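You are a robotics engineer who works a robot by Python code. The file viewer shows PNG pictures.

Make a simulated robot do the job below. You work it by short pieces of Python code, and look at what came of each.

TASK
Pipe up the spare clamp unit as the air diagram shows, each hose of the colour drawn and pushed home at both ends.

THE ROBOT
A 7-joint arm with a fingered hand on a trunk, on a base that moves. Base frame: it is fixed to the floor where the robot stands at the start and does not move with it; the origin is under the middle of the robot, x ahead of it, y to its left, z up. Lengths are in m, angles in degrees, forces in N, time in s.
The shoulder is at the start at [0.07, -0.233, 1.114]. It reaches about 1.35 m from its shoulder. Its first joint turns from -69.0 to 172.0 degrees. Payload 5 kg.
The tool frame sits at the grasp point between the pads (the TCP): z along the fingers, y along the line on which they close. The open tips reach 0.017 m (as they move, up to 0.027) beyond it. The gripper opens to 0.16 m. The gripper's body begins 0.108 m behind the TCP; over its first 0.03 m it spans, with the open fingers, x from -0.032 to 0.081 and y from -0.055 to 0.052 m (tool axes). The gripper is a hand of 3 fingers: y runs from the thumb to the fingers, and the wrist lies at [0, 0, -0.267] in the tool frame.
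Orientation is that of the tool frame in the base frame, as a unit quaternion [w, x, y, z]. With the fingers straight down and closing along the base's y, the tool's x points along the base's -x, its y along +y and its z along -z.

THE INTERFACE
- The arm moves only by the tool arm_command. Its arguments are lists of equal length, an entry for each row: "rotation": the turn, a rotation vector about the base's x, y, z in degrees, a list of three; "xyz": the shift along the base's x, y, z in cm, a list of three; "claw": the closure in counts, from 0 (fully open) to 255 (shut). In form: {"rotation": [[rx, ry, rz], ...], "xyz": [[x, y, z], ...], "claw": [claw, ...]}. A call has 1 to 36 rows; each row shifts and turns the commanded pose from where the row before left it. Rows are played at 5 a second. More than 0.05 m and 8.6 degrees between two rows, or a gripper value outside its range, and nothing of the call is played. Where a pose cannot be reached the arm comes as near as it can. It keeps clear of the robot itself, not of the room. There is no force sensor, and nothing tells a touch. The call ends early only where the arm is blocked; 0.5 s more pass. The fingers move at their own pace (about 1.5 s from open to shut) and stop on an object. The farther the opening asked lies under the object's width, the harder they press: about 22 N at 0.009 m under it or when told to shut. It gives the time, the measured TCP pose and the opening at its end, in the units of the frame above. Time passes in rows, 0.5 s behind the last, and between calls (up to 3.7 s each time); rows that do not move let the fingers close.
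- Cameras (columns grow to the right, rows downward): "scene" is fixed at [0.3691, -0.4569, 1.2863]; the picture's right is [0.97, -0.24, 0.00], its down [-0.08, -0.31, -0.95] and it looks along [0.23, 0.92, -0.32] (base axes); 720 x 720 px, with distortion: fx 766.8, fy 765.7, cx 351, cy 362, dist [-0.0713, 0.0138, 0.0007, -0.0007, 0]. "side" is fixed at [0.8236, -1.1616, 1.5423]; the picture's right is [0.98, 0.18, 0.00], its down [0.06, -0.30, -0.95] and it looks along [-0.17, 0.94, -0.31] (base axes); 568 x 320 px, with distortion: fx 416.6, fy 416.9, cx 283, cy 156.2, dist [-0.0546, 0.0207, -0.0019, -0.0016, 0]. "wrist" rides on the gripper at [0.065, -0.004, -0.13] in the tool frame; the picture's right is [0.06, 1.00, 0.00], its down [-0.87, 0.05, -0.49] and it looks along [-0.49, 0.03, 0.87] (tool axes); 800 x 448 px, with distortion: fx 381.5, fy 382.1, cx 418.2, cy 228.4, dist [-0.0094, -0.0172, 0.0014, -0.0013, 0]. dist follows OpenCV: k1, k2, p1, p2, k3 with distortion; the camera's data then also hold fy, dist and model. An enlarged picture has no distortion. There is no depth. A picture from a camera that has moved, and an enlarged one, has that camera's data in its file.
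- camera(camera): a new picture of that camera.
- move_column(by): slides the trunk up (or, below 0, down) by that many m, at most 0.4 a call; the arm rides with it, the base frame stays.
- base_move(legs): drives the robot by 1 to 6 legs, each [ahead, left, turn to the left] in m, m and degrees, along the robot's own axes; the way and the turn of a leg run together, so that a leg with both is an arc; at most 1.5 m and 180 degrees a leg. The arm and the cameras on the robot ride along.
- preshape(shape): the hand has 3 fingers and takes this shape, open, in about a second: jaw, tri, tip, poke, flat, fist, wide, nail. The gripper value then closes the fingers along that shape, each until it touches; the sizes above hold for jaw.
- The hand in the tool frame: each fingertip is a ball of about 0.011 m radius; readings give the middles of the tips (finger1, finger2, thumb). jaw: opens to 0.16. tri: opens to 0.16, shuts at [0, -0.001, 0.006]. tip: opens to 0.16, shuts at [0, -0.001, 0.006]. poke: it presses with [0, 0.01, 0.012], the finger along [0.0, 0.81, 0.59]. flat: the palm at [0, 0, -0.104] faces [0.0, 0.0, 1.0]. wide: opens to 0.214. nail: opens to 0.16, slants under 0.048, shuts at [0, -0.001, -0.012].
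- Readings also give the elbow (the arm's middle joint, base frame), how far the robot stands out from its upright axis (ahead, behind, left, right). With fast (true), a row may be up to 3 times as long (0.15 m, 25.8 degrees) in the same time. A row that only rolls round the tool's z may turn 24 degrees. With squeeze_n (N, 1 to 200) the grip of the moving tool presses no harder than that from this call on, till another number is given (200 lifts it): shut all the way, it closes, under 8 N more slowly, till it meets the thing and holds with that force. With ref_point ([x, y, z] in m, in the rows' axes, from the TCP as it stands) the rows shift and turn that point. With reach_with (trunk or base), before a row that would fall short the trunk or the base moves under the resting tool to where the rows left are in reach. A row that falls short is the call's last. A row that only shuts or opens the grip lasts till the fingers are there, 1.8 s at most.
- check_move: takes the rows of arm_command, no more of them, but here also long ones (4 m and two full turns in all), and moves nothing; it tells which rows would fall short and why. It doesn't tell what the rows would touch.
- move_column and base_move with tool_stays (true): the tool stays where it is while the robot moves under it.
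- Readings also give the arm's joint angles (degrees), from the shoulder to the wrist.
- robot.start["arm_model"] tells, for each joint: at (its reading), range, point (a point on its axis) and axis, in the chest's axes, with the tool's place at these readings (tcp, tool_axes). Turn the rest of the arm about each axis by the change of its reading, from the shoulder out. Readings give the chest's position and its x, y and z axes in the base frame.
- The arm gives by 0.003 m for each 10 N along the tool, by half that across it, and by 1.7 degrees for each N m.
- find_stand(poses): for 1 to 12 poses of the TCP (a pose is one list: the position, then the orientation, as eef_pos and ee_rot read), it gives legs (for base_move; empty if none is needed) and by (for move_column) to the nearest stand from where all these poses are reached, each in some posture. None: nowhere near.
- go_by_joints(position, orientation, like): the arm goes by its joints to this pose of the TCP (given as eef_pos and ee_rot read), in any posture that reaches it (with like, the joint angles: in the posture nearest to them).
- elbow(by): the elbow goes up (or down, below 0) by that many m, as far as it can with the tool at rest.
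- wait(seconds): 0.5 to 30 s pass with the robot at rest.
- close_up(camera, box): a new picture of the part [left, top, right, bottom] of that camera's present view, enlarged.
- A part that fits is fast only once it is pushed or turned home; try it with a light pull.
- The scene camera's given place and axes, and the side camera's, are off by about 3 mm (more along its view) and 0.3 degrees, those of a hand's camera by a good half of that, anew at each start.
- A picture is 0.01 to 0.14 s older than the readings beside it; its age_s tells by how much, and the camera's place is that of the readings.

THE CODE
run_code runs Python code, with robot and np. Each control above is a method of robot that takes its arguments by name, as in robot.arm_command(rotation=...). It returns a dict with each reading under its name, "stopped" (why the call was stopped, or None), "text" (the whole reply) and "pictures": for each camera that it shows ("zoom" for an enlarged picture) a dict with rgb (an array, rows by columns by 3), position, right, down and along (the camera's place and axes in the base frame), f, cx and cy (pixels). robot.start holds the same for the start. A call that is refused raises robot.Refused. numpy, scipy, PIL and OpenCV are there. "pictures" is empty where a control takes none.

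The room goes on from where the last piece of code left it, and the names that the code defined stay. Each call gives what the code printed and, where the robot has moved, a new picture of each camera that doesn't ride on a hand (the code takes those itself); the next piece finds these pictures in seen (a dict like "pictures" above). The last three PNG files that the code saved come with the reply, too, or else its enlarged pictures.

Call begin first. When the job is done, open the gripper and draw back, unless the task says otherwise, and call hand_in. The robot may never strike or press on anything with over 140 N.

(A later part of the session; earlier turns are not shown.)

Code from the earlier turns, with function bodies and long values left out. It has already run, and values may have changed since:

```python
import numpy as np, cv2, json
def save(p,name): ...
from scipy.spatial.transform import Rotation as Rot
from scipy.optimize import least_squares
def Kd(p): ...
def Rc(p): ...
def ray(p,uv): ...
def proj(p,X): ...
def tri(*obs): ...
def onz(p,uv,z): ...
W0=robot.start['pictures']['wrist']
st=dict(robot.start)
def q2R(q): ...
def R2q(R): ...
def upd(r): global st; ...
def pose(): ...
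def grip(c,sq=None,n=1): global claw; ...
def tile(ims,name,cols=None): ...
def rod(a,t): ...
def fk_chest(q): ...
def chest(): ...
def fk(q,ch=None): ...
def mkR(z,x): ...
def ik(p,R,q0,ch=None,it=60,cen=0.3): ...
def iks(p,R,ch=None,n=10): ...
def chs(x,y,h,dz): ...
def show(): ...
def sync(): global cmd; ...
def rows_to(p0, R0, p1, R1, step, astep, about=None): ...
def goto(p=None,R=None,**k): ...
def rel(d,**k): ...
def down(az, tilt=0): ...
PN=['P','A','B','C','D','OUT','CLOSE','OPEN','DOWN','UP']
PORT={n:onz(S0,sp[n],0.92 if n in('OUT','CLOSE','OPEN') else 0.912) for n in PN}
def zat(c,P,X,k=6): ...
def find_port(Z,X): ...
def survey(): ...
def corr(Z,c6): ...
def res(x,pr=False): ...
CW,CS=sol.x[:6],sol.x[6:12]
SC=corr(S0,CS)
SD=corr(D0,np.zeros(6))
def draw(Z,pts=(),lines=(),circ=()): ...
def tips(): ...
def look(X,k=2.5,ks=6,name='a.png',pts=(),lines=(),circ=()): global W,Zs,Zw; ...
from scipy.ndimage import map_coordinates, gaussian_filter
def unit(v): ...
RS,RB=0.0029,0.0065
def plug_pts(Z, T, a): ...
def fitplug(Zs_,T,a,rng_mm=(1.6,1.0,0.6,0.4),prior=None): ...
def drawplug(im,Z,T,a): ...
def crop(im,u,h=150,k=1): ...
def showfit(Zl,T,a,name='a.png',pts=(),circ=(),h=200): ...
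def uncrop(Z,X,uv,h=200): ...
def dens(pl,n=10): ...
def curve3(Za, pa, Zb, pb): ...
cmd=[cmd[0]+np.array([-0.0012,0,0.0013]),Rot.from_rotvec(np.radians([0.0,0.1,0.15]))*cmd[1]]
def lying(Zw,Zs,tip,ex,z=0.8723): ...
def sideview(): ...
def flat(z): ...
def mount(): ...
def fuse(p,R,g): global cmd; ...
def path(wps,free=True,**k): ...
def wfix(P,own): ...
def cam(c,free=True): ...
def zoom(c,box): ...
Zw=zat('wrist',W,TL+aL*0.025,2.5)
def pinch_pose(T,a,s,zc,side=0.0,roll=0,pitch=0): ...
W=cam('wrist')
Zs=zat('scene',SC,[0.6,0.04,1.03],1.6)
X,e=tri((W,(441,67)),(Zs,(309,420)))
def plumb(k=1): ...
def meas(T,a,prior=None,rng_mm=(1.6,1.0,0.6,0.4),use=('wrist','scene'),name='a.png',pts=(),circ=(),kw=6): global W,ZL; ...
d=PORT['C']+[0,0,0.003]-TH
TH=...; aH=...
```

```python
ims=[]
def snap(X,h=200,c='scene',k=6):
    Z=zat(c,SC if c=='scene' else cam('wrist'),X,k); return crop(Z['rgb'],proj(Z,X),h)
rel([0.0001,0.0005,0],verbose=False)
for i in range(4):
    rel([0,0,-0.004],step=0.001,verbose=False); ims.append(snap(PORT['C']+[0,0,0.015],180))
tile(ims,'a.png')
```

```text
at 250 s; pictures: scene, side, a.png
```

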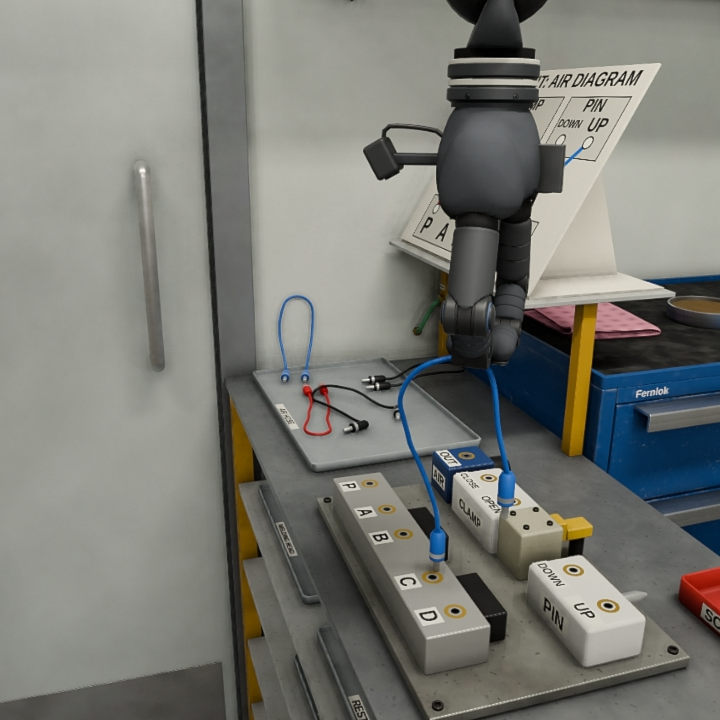

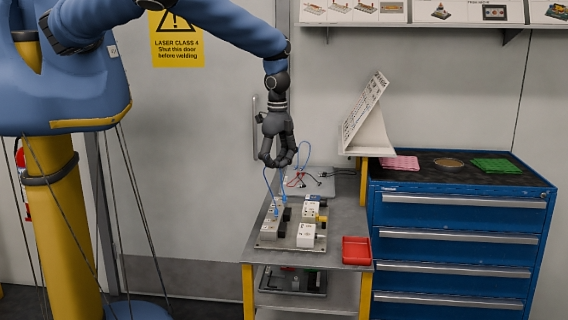

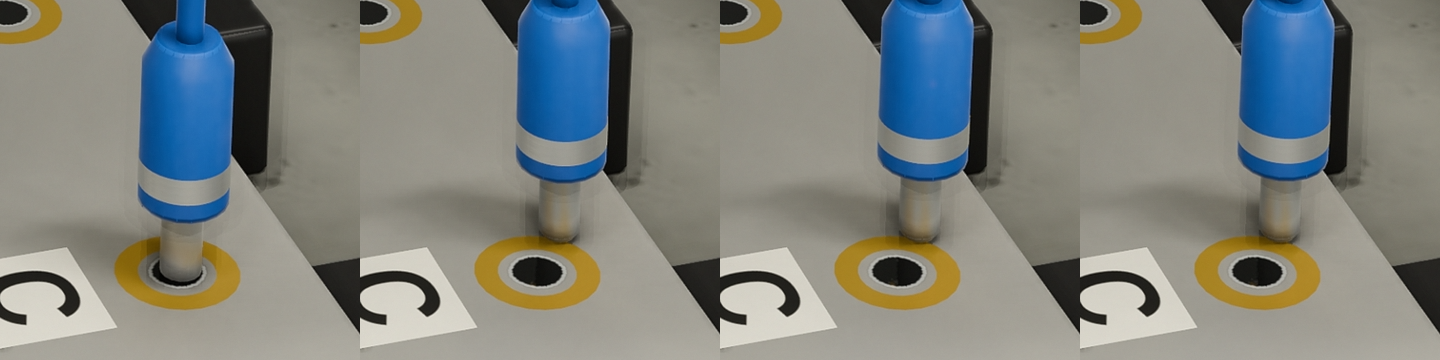

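```python
from scipy.spatial import ConvexHull
PROF_B=[(0.0131,0.0062),(0.0137,0.0065),(0.0345,0.0065),(0.0392,0.0046)]
PROF_S=[(0.0,0.0017),(0.0004,0.0024),(0.0012,0.0029),(0.013,0.0029)]
ANG=np.linspace(0,2*np.pi,48,endpoint=False)
def basis(a,ref=(0.31,0.83,0.2)):
    e1=unit(np.cross(a,ref)); return e1,np.cross(a,e1)
def ringpts(T,a,prof):
    e1,e2=basis(a); C=np.cos(ANG)[:,None]*e1+np.sin(ANG)[:,None]*e2
    return np.concatenate([T+a*t+r*C for t,r in prof])
def model_pts(Z,T,a,zmin=None,step=0.0015):
    # returns plug-local coords of outline points, and image normals
    e1,e2=basis(a); B=np.array([e1,e2,a]); out=[];nrm=[]
    s=Z['f']/((T-Z['position'])@Z['along']); hullB=None
    for prof in(PROF_B,PROF_S):
        X=ringpts(T,a,prof); u=proj(Z,X); h=ConvexHull(u); v=h.vertices; acc=0
        for i,j in zip(v,np.roll(v,-1)):
            L=np.linalg.norm(u[j]-u[i]); n=np.array([u[j][1]-u[i][1],u[i][0]-u[j][0]])/max(L,1e-9)
            while acc<L:
                f=acc/L; P=X[i]*(1-f)+X[j]*f; up=u[i]*(1-f)+u[j]*f; acc+=step*s
                if hullB is not None:
                    if (hullB@np.r_[up,1]).max()<0.0008*s or (P-T)@a>0.0115: continue
                else:
                    t=(P-T)@a
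                    if t>0.0385 or (t<0.0135 and abs(n@unit(proj(Z,T+a*0.01)-proj(Z,T)))>0.85 and abs(unit(Z['position']-T)@a)<0.85): continue
                if zmin is not None and P[2]<zmin: continue
                out.append(P);nrm.append(n)
            acc-=L
        if hullB is None: hullB=h.equations
    vv=unit(Z['position']-T)
    if abs(vv@a)<0.9:
        for t in(0.0164,0.0204):
            p=T+a*t; v=unit(vv-a*(vv@a)); n=np.cross(a,v)
            for ph in np.radians([-55,-35,-12,12,35,55]):
                P=p+RB*(v*np.cos(ph)+n*np.sin(ph)); tg=proj(Z,P+1e-4*(-v*np.sin(ph)+n*np.cos(ph)))-proj(Z,P)
                out.append(P); nrm.append(unit([tg[1],-tg[0]]))
    return (np.array(out)-T)@B.T,np.array(nrm)
def loc2w(Lc,T,a):
    e1,e2=basis(a); return T+Lc@np.array([e1,e2,a])
def fitplug(Zs_,T,a,rng_mm=(1.6,1.0,0.6,0.4),prior=None,zmin=None):
    T=np.array(T,float);a=unit(a)
    ims=[gaussian_filter(np.sqrt(Z['rgb'].astype(float)),(0.8,0.8,0)) for Z in Zs_]
    for rm in rng_mm:
        tg=[]
        for Z,im in zip(Zs_,ims):
            Lc,dn=model_pts(Z,T,a,zmin); u=proj(Z,loc2w(Lc,T,a)); s=Z['f']/((T-Z['position'])@Z['along'])/1000
            L=max(2,rm*s); k=np.arange(-L-1,L+1.01,0.25)
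            P=u[:,None,:]+k[None,:,None]*dn[:,None,:]
            v=np.stack([map_coordinates(im[...,ch],[P[...,1],P[...,0]],order=1,mode='nearest') for ch in range(3)],-1)
            g=np.linalg.norm(v[:,8:]-v[:,:-8],axis=-1); kk=k[4:-4]
            j=(g*np.exp(-0.25*(kk/L)**2)).argmax(1); gm=g[np.arange(len(j)),j]
            w=np.clip((gm-0.25)/1.0,0,1)*(j>0)*(j<len(kk)-1)
            tg.append((Lc,u+kk[j][:,None]*dn,dn,w/s*min(1,s/4)))
        e1,e2=basis(a)
        def f(x):
            aa=unit(a+(x[3]*e1+x[4]*e2)/20); TT=T+a*0.02+x[:3]/1000-aa*0.02; o=[]
            for Z,(Lc,t,dn,w) in zip(Zs_,tg): o.append(((proj(Z,loc2w(Lc,TT,aa))-t)*dn).sum(1)*w)
            o.append(x*0.03)
            if prior is not None: o.append(prior(TT,aa))
            return np.concatenate(o)
        x=least_squares(f,np.zeros(5),loss='cauchy',f_scale=max(0.15,rm/3)).x
        aa=unit(a+(x[3]*e1+x[4]*e2)/20); T=T+a*0.02+x[:3]/1000-aa*0.02; a=aa
    return T,a
def drawplug(im,Z,T,a):
    u=proj(Z,loc2w(model_pts(Z,T,a)[0],T,a))
    for p in u: cv2.circle(im,(int(round(p[0]*8)),int(round(p[1]*8))),8,(0,255,0),-1,cv2.LINE_AA,3)
    for t in (0,0.0392):
        p=proj(Z,T+a*t); cv2.drawMarker(im,(int(round(p[0])),int(round(p[1]))),(255,0,255),cv2.MARKER_CROSS,8,1)
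    return im
def wcal(verbose=True):
    global cmd
    W=cam('wrist'); ob=[]
    for n in PN:
        u=proj(W,PORT[n])
        if 15<u[0]<785 and 15<u[1]<433 and (PORT[n]-W['position'])@W['along']>0.05:
            Z=zat('wrist',W,PORT[n]); b=find_port(Z,PORT[n])
            if b and np.linalg.norm(b[0]-proj(Z,PORT[n]))<25: ob.append((n,Z,b[0]))
    if not ob: print('no ports seen'); return
    def f(x):
        return np.concatenate([(proj(corr(Z,x/1000),PORT[n])-uv)/0.5 for n,Z,uv in ob]+[x[:3]/0.7,x[3:]/2.0])
    s=least_squares(f,np.zeros(6),loss='soft_l1'); x=s.x/1000
    W2=corr(W,x); dR=Rot.from_matrix(Rc(W2).T@Rc(W))
    old=cmd[0].copy(); cmd=[W2['position']+dR.apply(cmd[0]-W['position']),dR*cmd[1]]
    if verbose: print('wcal',[o[0] for o in ob],'shift',np.round((cmd[0]-old)*1000,1),'res',np.abs(s.fun[:-6]).max().round(1))
rel([0,0,0.017],step=0.003); upd(robot.wait(seconds=4))
wcal()
TH,aH=meas(PORT['C']+[0,0,0.004],[0,0,1.]*np.ones(3),plumb(1),rng_mm=(3,2,1.2,0.7,0.4),pts=[PORT['C']])
print((TH-PORT['C'])*1000)
```

```text
at [0.5878 0.0335 1.1226] err mm [-0.2 -0.3 -0. ] deg [0. 0. 0.] q [ 114   57 -128  111  -69    5  103] w 0.0
wcal ['CLOSE', 'OPEN'] shift [-0.4  0.2 -0.1] res 0.1
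tip [0.5677 0.0586 0.914 ] axis [ 0.0029 -0.0072  1.    ]
[-0.4038 -0.2894  3.5536]
at 256 s; pictures: scene, side, a.png
```

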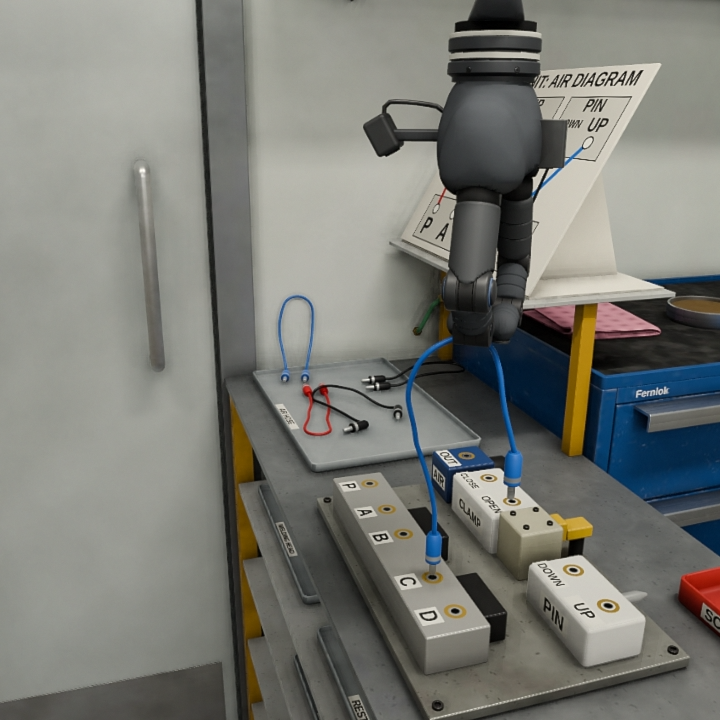

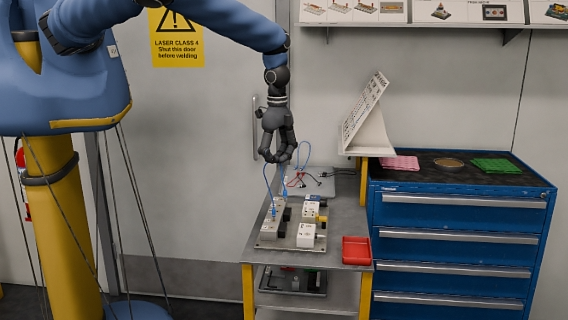

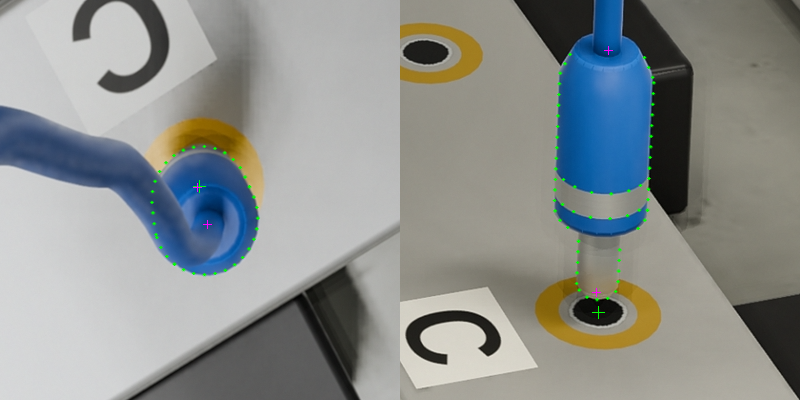

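```python
ims=[]
P=PORT['C']
for i,dz in enumerate([-0.002,-0.001,-0.001,-0.001,-0.001,-0.001]):
    e=P-TH; e[2]=0
    d=(e if TH[2]-P[2]>0.0012 else 0*e)+[0,0,dz]
    rel(d,step=0.0007,verbose=False,free=False); upd(robot.wait(seconds=1.5))
    TH,aH=meas(TH+d*0.7,aH,plumb(0.2),rng_mm=(2,1.2,0.7,0.4),name=None,); print(np.round((TH-P)*1000,2))
    ims.append(crop(drawplug(ZL[1]['rgb'].copy(),ZL[1],TH,aH),proj(ZL[1],P+[0,0,0.015]),170)[:,60:-60])
tile(ims,'a.png')
```

```text
tip [0.568  0.0587 0.9124] axis [ 0.001  -0.0086  1.    ]
[-0.1  -0.18  1.98]
tip [0.5678 0.0588 0.9119] axis [ 0.0023 -0.0055  1.    ]
[-0.31 -0.07  1.55]
tip [0.5685 0.0591 0.9107] axis [ 0.0017 -0.0074  1.    ]
[0.48 0.26 0.33]
tip [0.5679 0.0585 0.9096] axis [0.0098 0.0059 0.9999]
[-0.14 -0.37 -0.83]
tip [0.5652 0.0592 0.9101] axis [ 0.0477 -0.0142  0.9988]
[-2.83  0.3  -0.31]
tip [0.5651 0.059  0.9098] axis [0.0658 0.0019 0.9978]
[-2.94  0.16 -0.57]
at 269 s; pictures: scene, side, a.png
```

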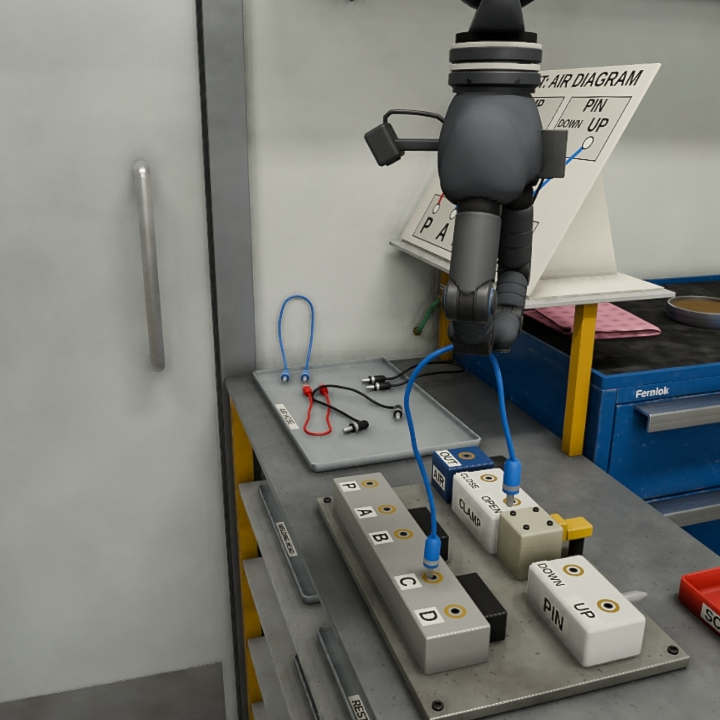

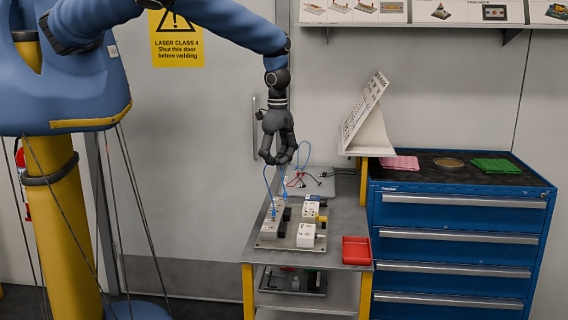

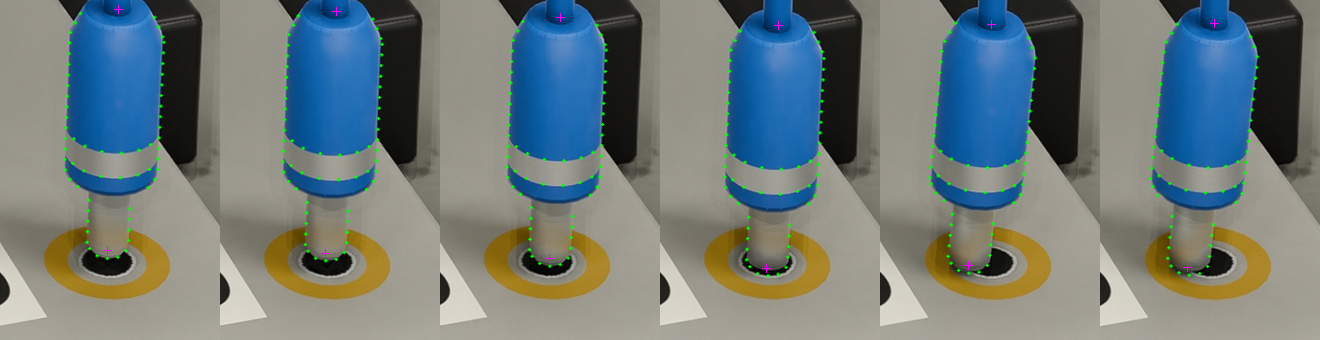

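```python
rel([0,0,0.04],step=0.005)
W0c=corr(W0,CW)
for n,a,b in [('top',(724,146),(226,378)),('t1',(616,114),(239,484)),('t2',(578,96),(243,561)),('t3',(549,81),(246,640))]:
    print(n,*tri((W0c,a),(SC,b)))
for uv in [(0,144),(200,145),(400,145),(600,145)]: print(onz(W0c,uv,0.862))
for uv in [(226,378),(260,465),(320,605),(368,715)]: print(onz(SC,uv,0.862))
Z=zoom('scene',[200,440,480,720]); save(Z,'a.png')
Z2=zoom('side',[225,235,385,320]); save(Z2,'b.png')
```

```text
at [0.5879 0.035  1.1549] err mm [ 0.   1.1 -0.5] deg [ 0. -0. -0.] q [ 116   58 -127  112  -72    7  103] w 0.0
top [0.4507 0.7285 0.8626] [0.0025 0.0025]
t1 [0.4608 0.6993 0.684 ] [0.0018 0.0018]
t2 [0.4616 0.6997 0.5341] [0.0005 0.0005]
t3 [0.4594 0.6969 0.369 ] [0.0005 0.0005]
[ 0.4903 -0.0225  0.862 ]
[0.4818 0.1937 0.862 ]
[0.4698 0.3963 0.862 ]
[0.4567 0.5989 0.862 ]
[0.4533 0.7322 0.862 ]
[0.4662 0.4021 0.862 ]
[0.4817 0.109  0.862 ]
[ 0.4892 -0.0289  0.862 ]
at 271 s; pictures: scene, side, a.png, b.png
```

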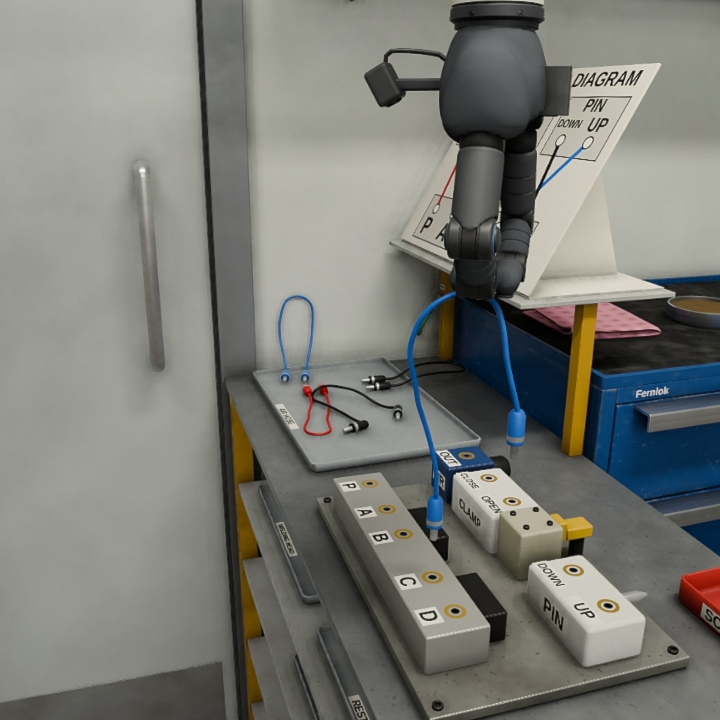

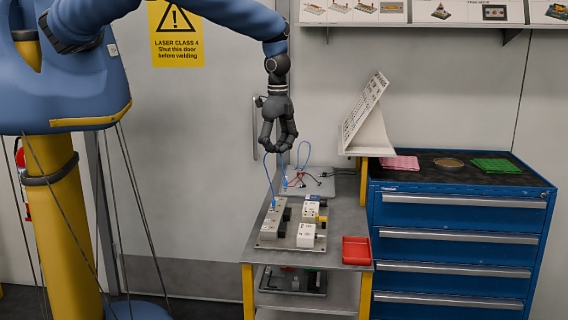

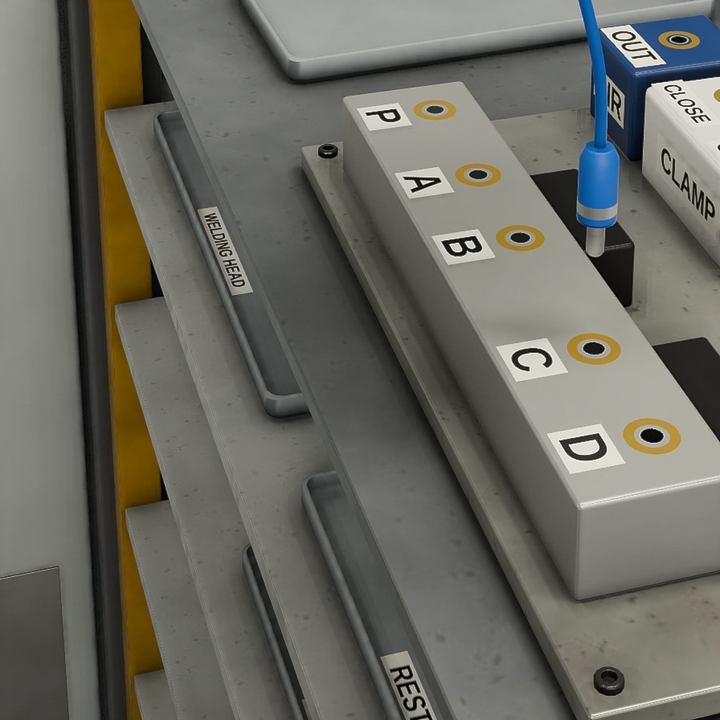

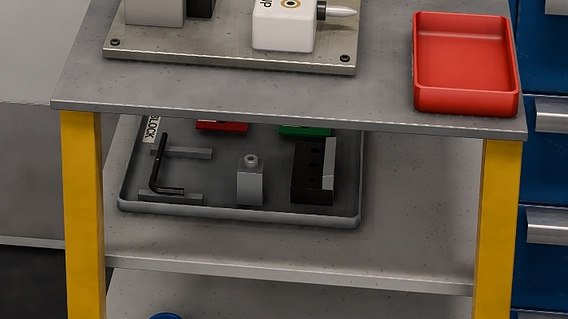

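```python
for n,z,l in [('manifold',0.910,[(333,478),(381,472),(489,626),(425,639)]),('clamp',0.918,[(453,475),(499,468)]),('air',0.918,[(432,452),(477,446),(494,464),(447,470)]),('pin',0.912,[(528,563),(581,555),(645,617),(585,634)]),
 ('head',0.924,[(500,512),(546,506),(563,528),(521,537)]),('plate',0.870,[(317,499),(428,709),(689,657)])]:
    print(n,[onz(SC,uv,z).round(3).tolist() for uv in l])
goto([0.62,0.17,1.17],down(250),step=0.01,astep=3)
goto([0.66,0.17,1.17],down(360),step=0.01,astep=3)
upd(robot.wait(seconds=2))
W=cam('wrist'); Zs=zat('scene',SC,[0.66,0.17,1.03],2)
tile([Zs,W],'a.png')
```

```text
manifold [[0.527, 0.256, 0.91], [0.58, 0.257, 0.91], [0.589, -0.012, 0.91], [0.537, -0.014, 0.91]]
clamp [[0.646, 0.217, 0.918], [0.7, 0.22, 0.918]]
air [[0.644, 0.275, 0.918], [0.699, 0.278, 0.918], [0.699, 0.231, 0.918], [0.644, 0.23, 0.918]]
pin [[0.654, 0.056, 0.912], [0.705, 0.056, 0.912], [0.709, -0.036, 0.912], [0.654, -0.042, 0.912]]
head [[0.658, 0.124, 0.924], [0.705, 0.124, 0.924], [0.701, 0.083, 0.924], [0.657, 0.079, 0.924]]
plate [[0.515, 0.287, 0.87], [0.531, -0.042, 0.87], [0.752, -0.043, 0.87]]
at [0.6195 0.1699 1.1671] err mm [-0.5 -0.1 -2.9] deg [ 0.3 -0.2 -0.1] q [ 115   43 -127  106  -67   12   10] w 0.0
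at [0.6599 0.1711 1.1699] err mm [-0.1  1.1 -0.1] deg [ 0.1  0.7 -0.5] q [ 114   41 -127   98  -67   15 -105] w 0.0
at 289 s; pictures: scene, side, a.png
```

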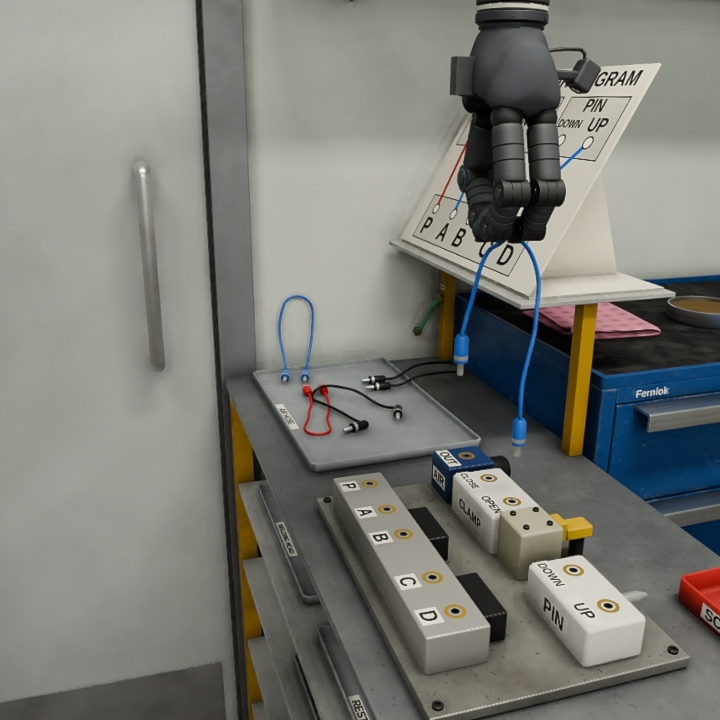

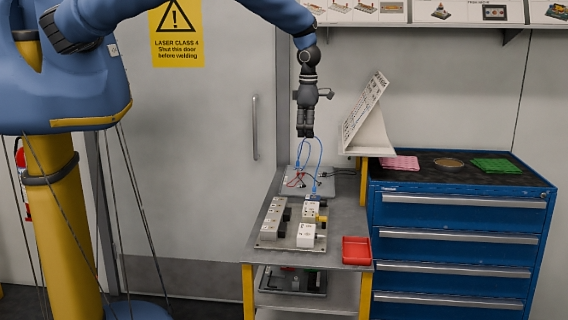

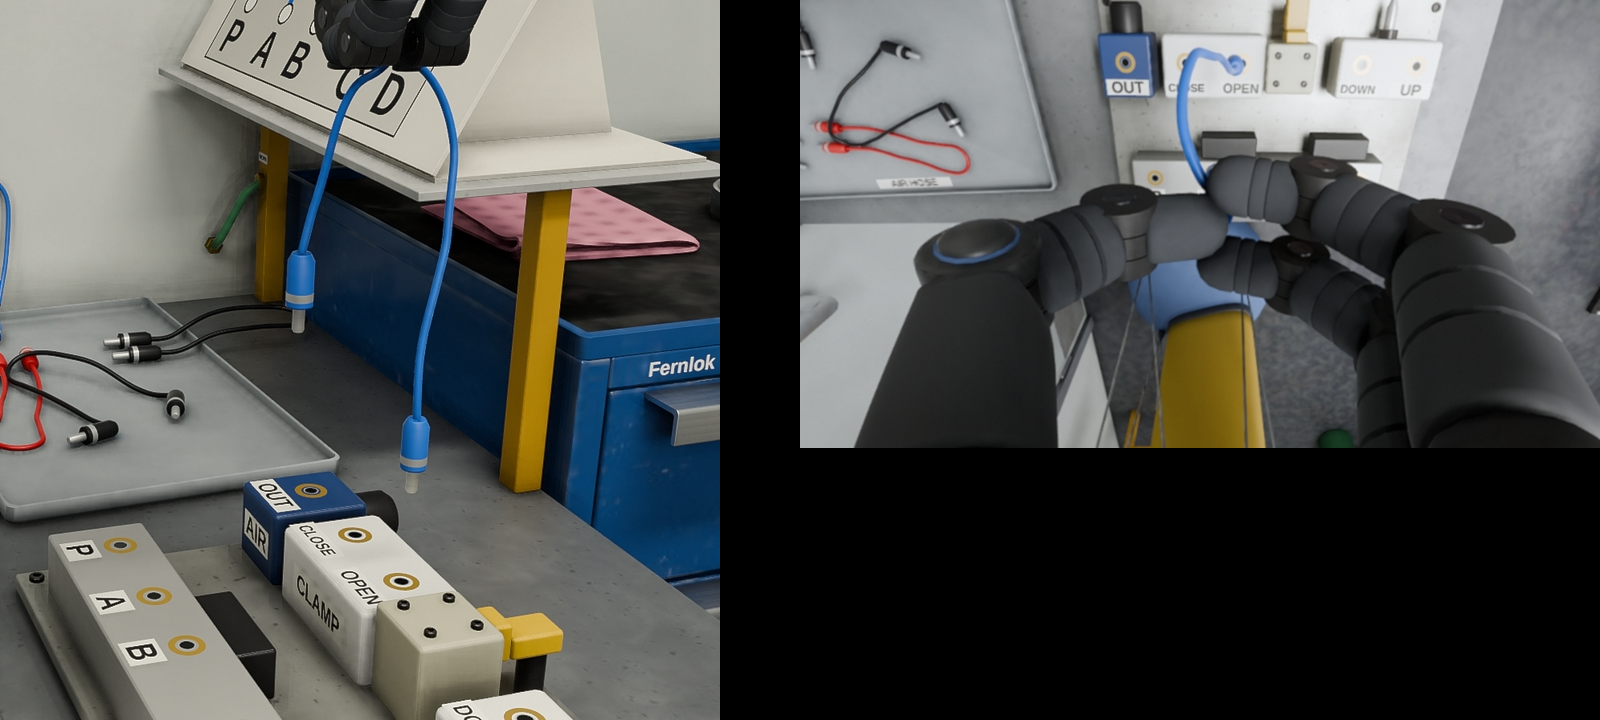

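```python
goto([0.692,0.195,1.17],step=0.006); upd(robot.wait(seconds=1))
goto([0.692,0.195,1.085],step=0.008)
ims=[zat('scene',SC,[0.64,0.17,0.97],2.4)]
path([([0.65,0.19,1.08],None),([0.60,0.185,1.062],None),([0.556,0.18,1.048],None)],step=0.008)
ims.append(zat('scene',SC,[0.61,0.17,0.96],2.4))
tile(ims,'a.png')
```

```text
at [0.6909 0.1968 1.1673] err mm [-1.1  1.8 -2.7] deg [-0.1 -0.1  0.3] q [ 113   37 -128   93  -66   17 -107] w 0.0
at [0.6913 0.1932 1.0844] err mm [-0.7 -1.8 -0.6] deg [-0.   0.   0.3] q [ 105   38 -125   91  -64   11 -108] w 0.0
at [0.5563 0.1812 1.047 ] err mm [ 0.3  1.2 -1. ] deg [-0.  -0.1  0.2] q [ 104   43 -125  110  -63    1  -96] w 0.0
at 299 s; pictures: scene, side, a.png
```

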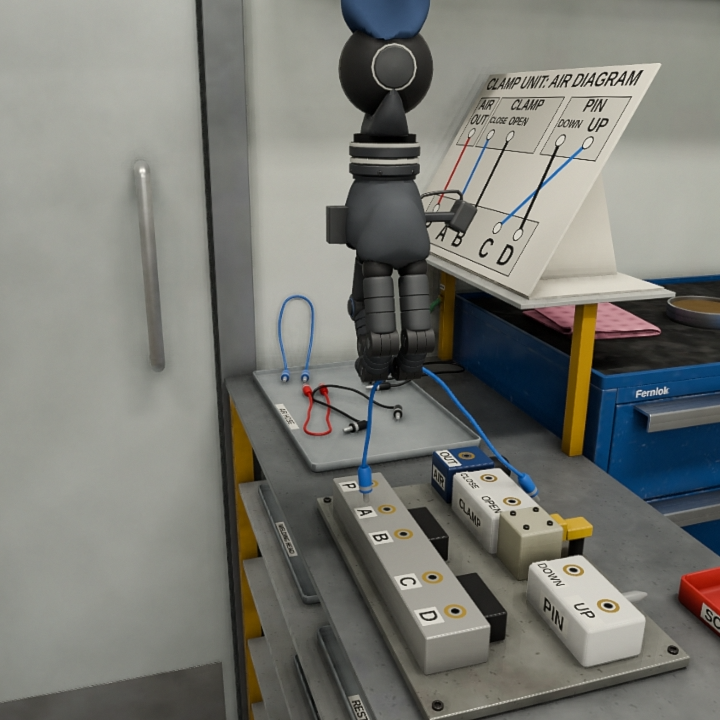

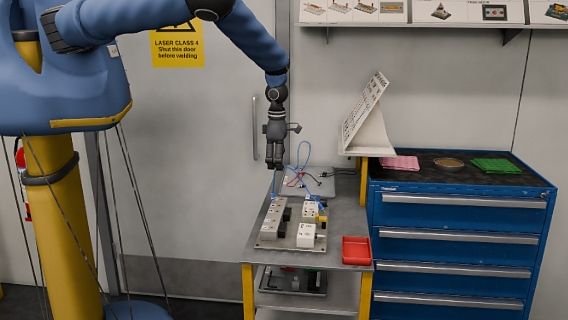

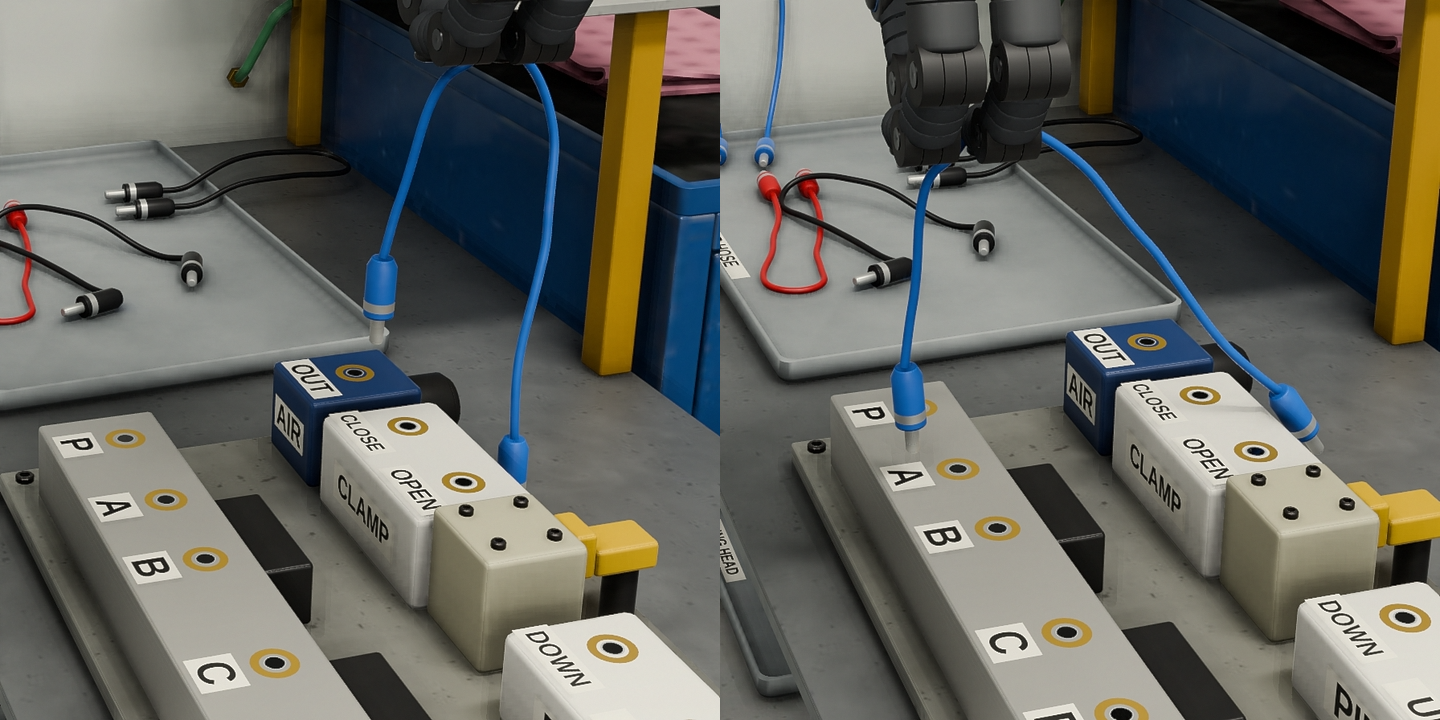

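```python
path([([0.552,0.16,1.043],None),([0.57,0.16,1.03],None),([0.61,0.16,1.0],None),([0.65,0.16,0.96],None),([0.675,0.165,0.935],None)],step=0.006)
look([0.63,0.16,0.92],k=1.5,ks=3.5)
```

```text
at [0.675  0.1636 0.9352] err mm [ 0.  -1.4  0.2] deg [-0.   0.1  0.1] q [  92   39 -124   87  -58    3 -111] w 0.0
at 307 s; pictures: scene, side, a.png
```

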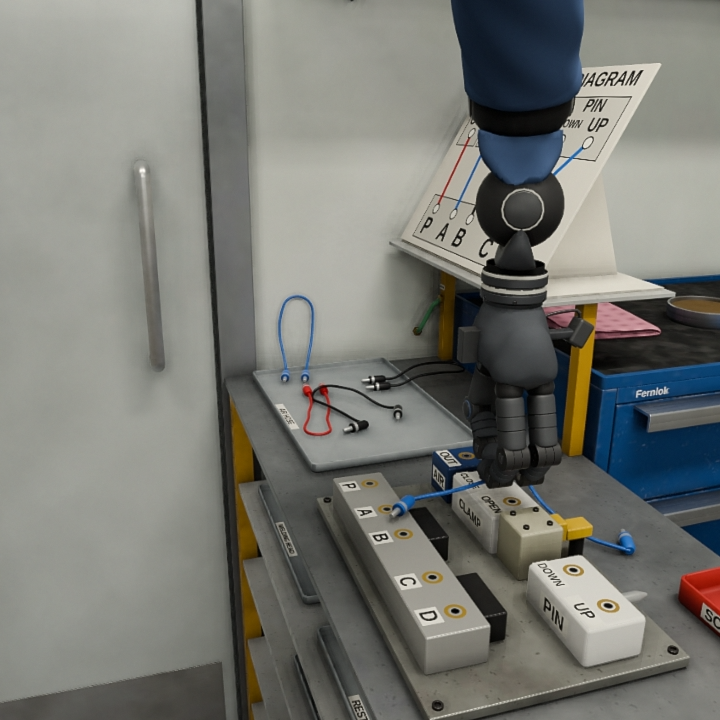

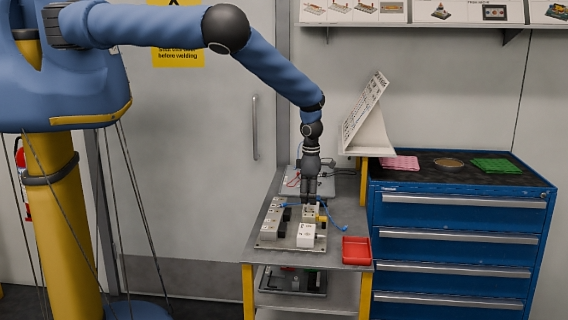

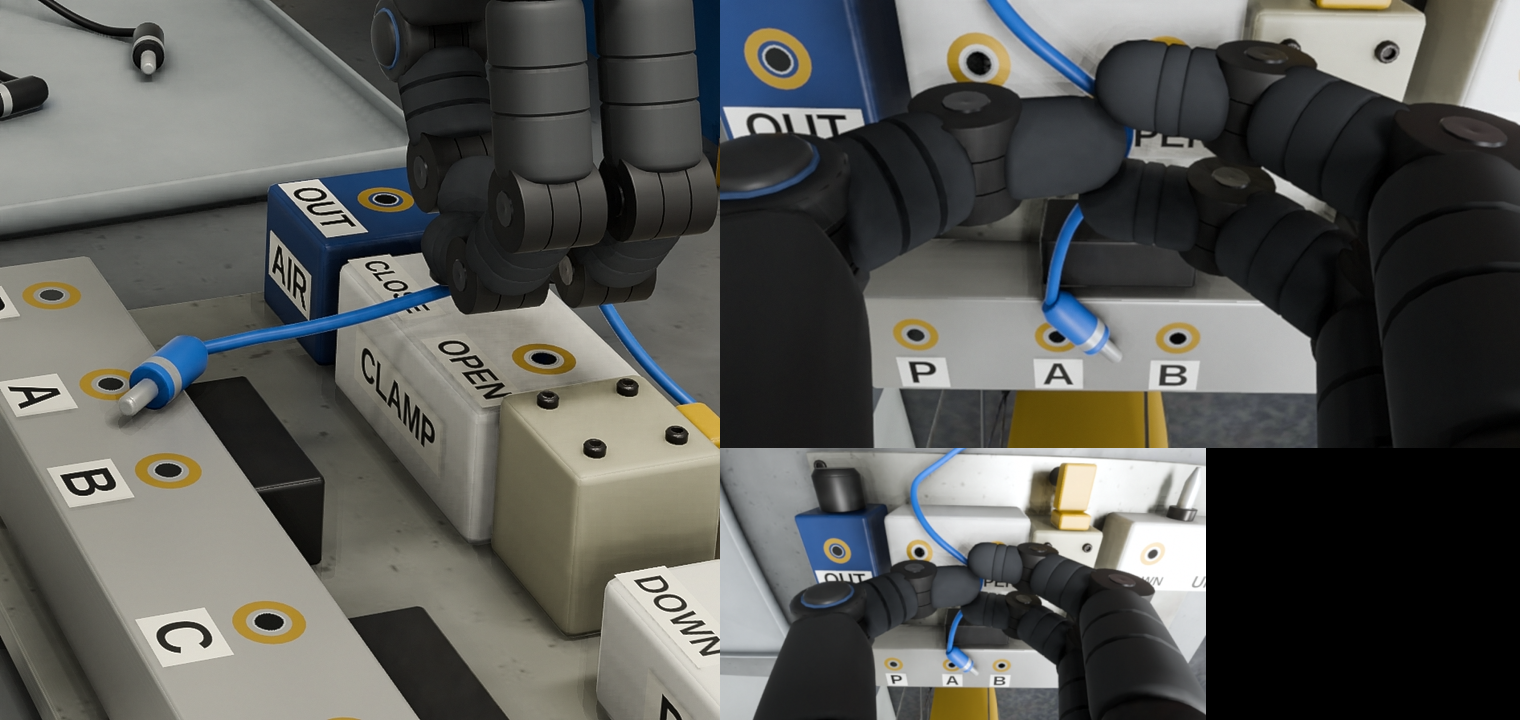

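```python
rel([0,0.004,-0.004],step=0.004)
for c in (245,238,228,215): grip(c)
rel([0,0,0.04],step=0.008)
goto([0.60,0.175,0.98])
look([0.61,0.175,0.915],k=1.8,ks=4)
```

```text
at [0.6752 0.1687 0.9316] err mm [0.1 0.4 0.2] deg [0.  0.  0.1] q [  92   38 -124   87  -58    3 -111] w 0.0
at [0.6754 0.1681 0.9722] err mm [ 0.3 -0.3  0.7] deg [ 0.  -0.1  0.1] q [  94   40 -123   89  -60    4 -110] w 0.0228
at [0.6007 0.1758 0.9801] err mm [0.7 0.8 0.1] deg [ 0.  -0.2 -0.1] q [  95   42 -122  100  -62   -2 -103] w 0.0228
at 315 s; pictures: scene, side, a.png
```

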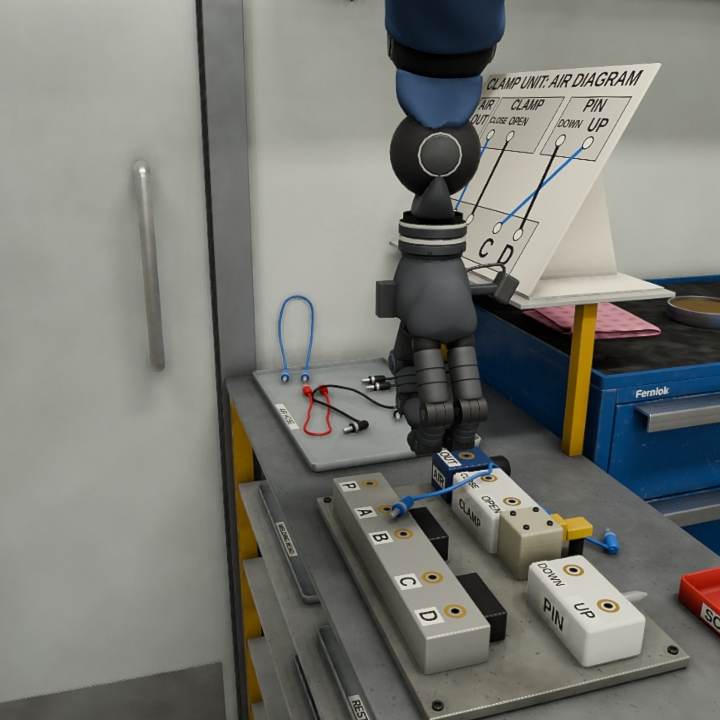

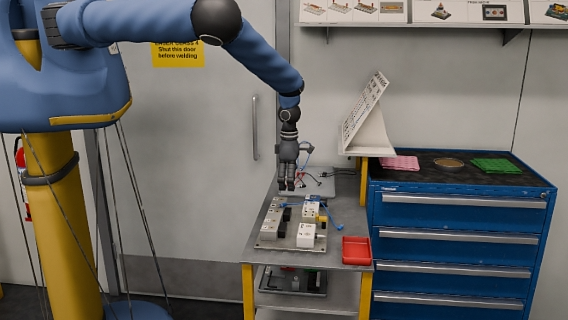

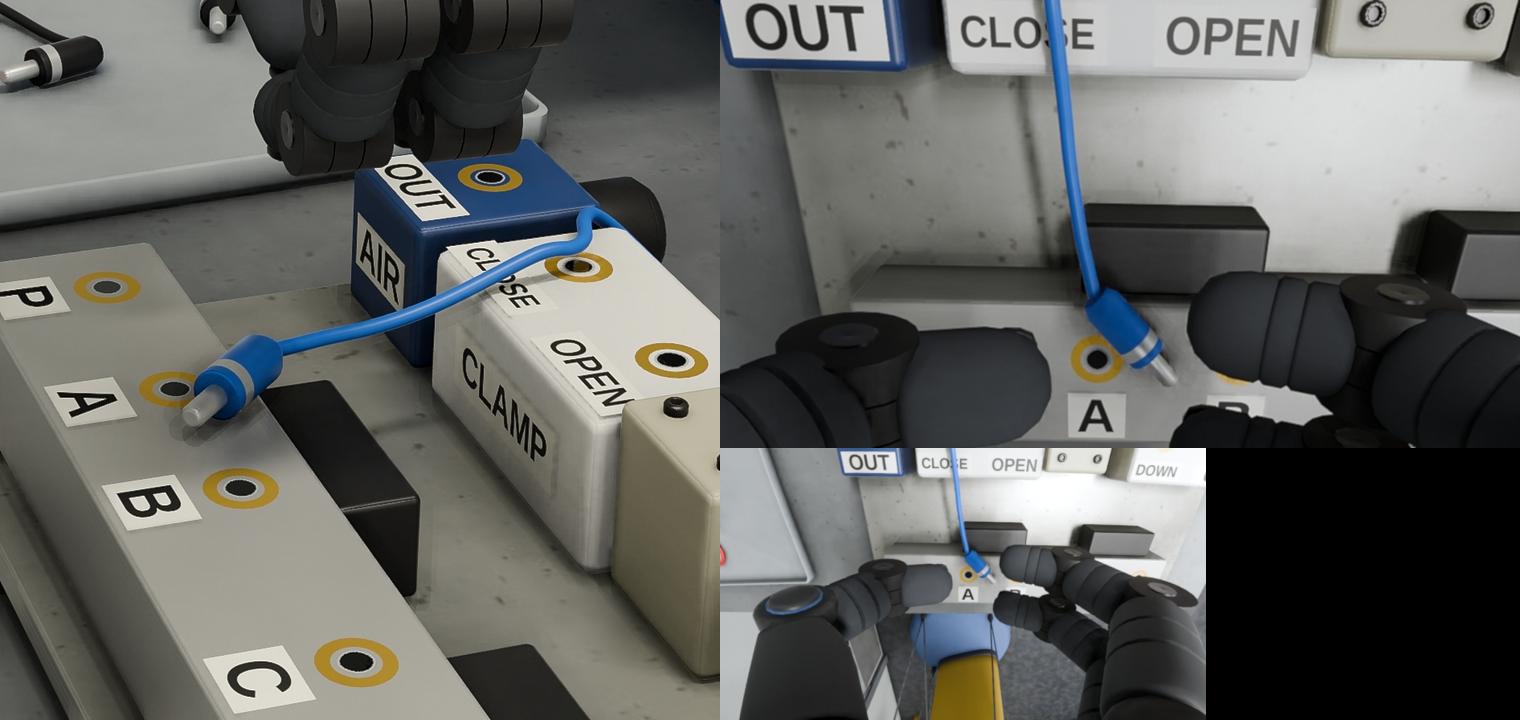

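```python
cv=curve3(Zw,[(370,290),(361,245),(351,190),(343,130),(338,70)],Zs,[(285,347),(340,335),(400,315),(460,290),(520,262)])
print(cv[::3])
i=np.argmin(abs(cv[:,0]-0.614)); G=cv[i,:3]; d=cv[min(i+3,len(cv)-1),:3]-cv[i-3,:3]; az=np.degrees(np.arctan2(d[1],d[0])); print(G,az)
grip(230)
goto([0.613,G[1],0.95],down(az))
goto([0.613,G[1],G[2]-0.004],step=0.006,free=False)
grip(255,sq=6); print(st['fingertips'])
rel([0,0,0.05],step=0.008); print(st['fingertips'])
look(cmd[0]-[0.02,0,0.02],k=1.8,ks=4)
```

```text
[[0.5919 0.182  0.9167 0.9983]
 [0.6007 0.1851 0.9147 0.1579]
 [0.6112 0.1873 0.9149 0.0346]
 [0.6208 0.1894 0.9154 0.1937]
 [0.6307 0.1909 0.9174 0.049 ]
 [0.6396 0.192  0.9193 0.0518]
 [0.6483 0.1928 0.9219 0.0192]]
[0.6146 0.188  0.9152] 11.644705113540414
at [0.6129 0.1883 0.951 ] err mm [-0.1  0.3  1. ] deg [ 0.2  0.1 -0.2] q [  93   40 -123   96  -59   -1 -116] w 0.0168
at [0.6143 0.1886 0.9107] err mm [ 1.3  0.6 -0.5] deg [ 0.1  0.1 -0.2] q [  90   39 -123   94  -56   -2 -117] w 0.0168
[[0.0148, 0.0058, -0.0102], [-0.0149, 0.0064, -0.0099], [0.0002, -0.0084, -0.0116]]
at [0.6132 0.1884 0.9593] err mm [ 0.2  0.4 -1.9] deg [-0.1  0.1 -0.2] q [  94   40 -122   97  -60   -1 -115] w 0.0
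[[0.0145, 0.0048, -0.0099], [-0.016, 0.0049, -0.0108], [0.0001, -0.0083, -0.013]]
at 322 s; pictures: scene, side, a.png
```

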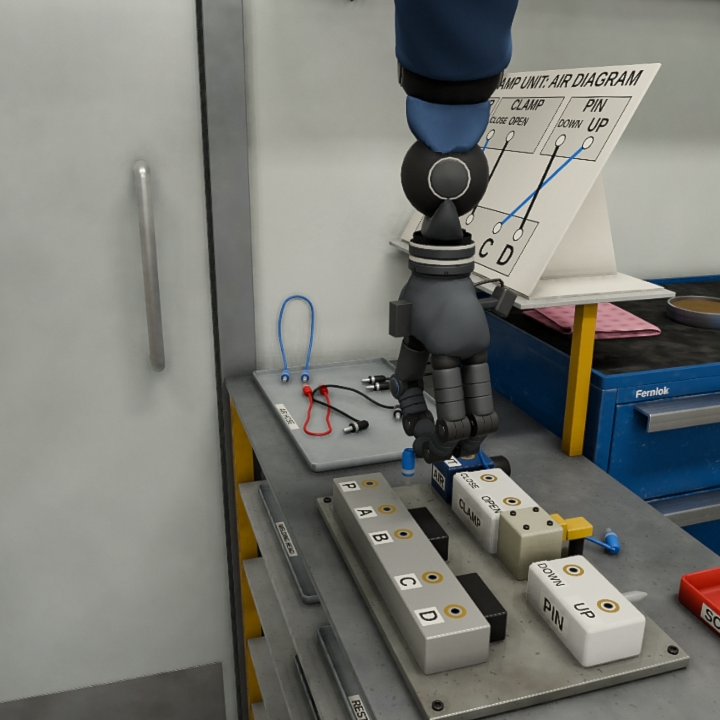

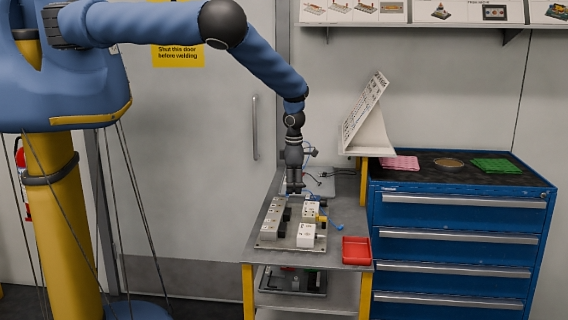

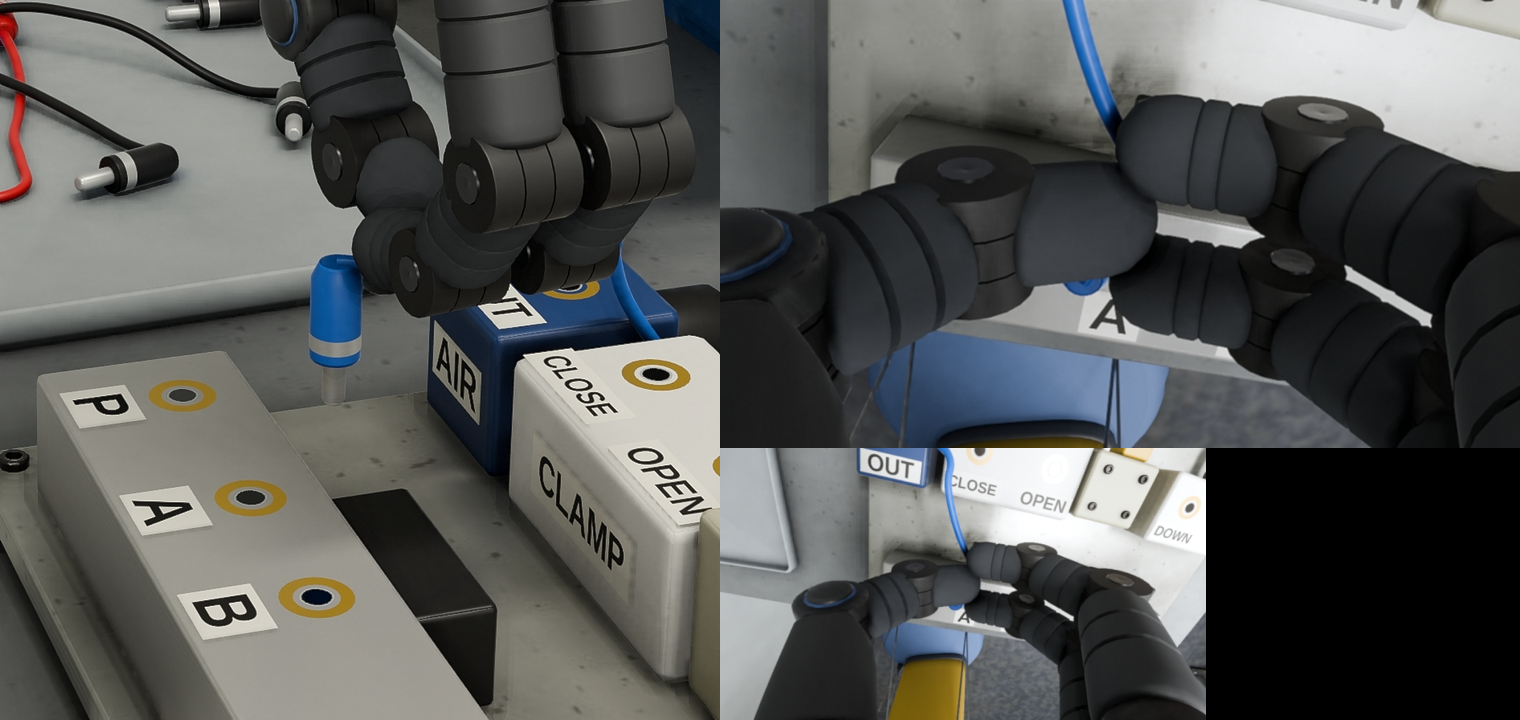

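```python
def tiltR(az,th):
    # fingers point toward azimuth az and down, th degrees from vertical; camera on top
    return down(az,th)
path([([0.60,0.175,1.04],down(5,5)),([0.54,0.17,1.02],down(0,20)),([0.48,0.17,0.96],down(0,35))],step=0.008,astep=3)
ims=[zat('scene',SC,[0.62,0.17,0.92],2)]
path([([0.455,0.17,0.90],down(0,50))],step=0.006,astep=3)
ims.append(zat('scene',SC,[0.60,0.17,0.90],2))
tile(ims,'a.png'); save(cam('wrist'),'b.png')
```

```text
at [0.4781 0.1705 0.9615] err mm [-1.9  0.5  1.5] deg [-0.1  0.2  0.2] q [  90   36 -130  127  -71  -57  -66] w 0.0
CHECK: would fall short: row 9, 10, 11 (row 9: joint 3, 5 at its end (1 is at the shoulder); short by 0.006 m and 2.0 degrees; another posture of the arm reaches the last pose; with reach_with the robot looks for a place from which the rows are in reach)
fingertips at the last pose, as now bent (base frame): [[0.458, 0.166, 0.918], [0.437, 0.166, 0.895], [0.446, 0.179, 0.908]]
Traceback (most recent call last):
  File "code55", line 7, in <module>
    path([([0.455,0.17,0.90],down(0,50))],step=0.006,astep=3)
    ~~~~^^^^^^^^^^^^^^^^^^^^^^^^^^^^^^^^^^^^^^^^^^^^^^^^^^^^^
  File "code35", line 13, in path
    r=_path(wps,**k)
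  File "code12", line 14, in path
    print('CHECK:',c['text']); raise RuntimeError('unreachable')
                               ^^^^^^^^^^^^^^^^^^^^^^^^^^^^^^^^^
RuntimeError: unreachable
at 329 s; pictures: scene, side, 580_zoom.png
```

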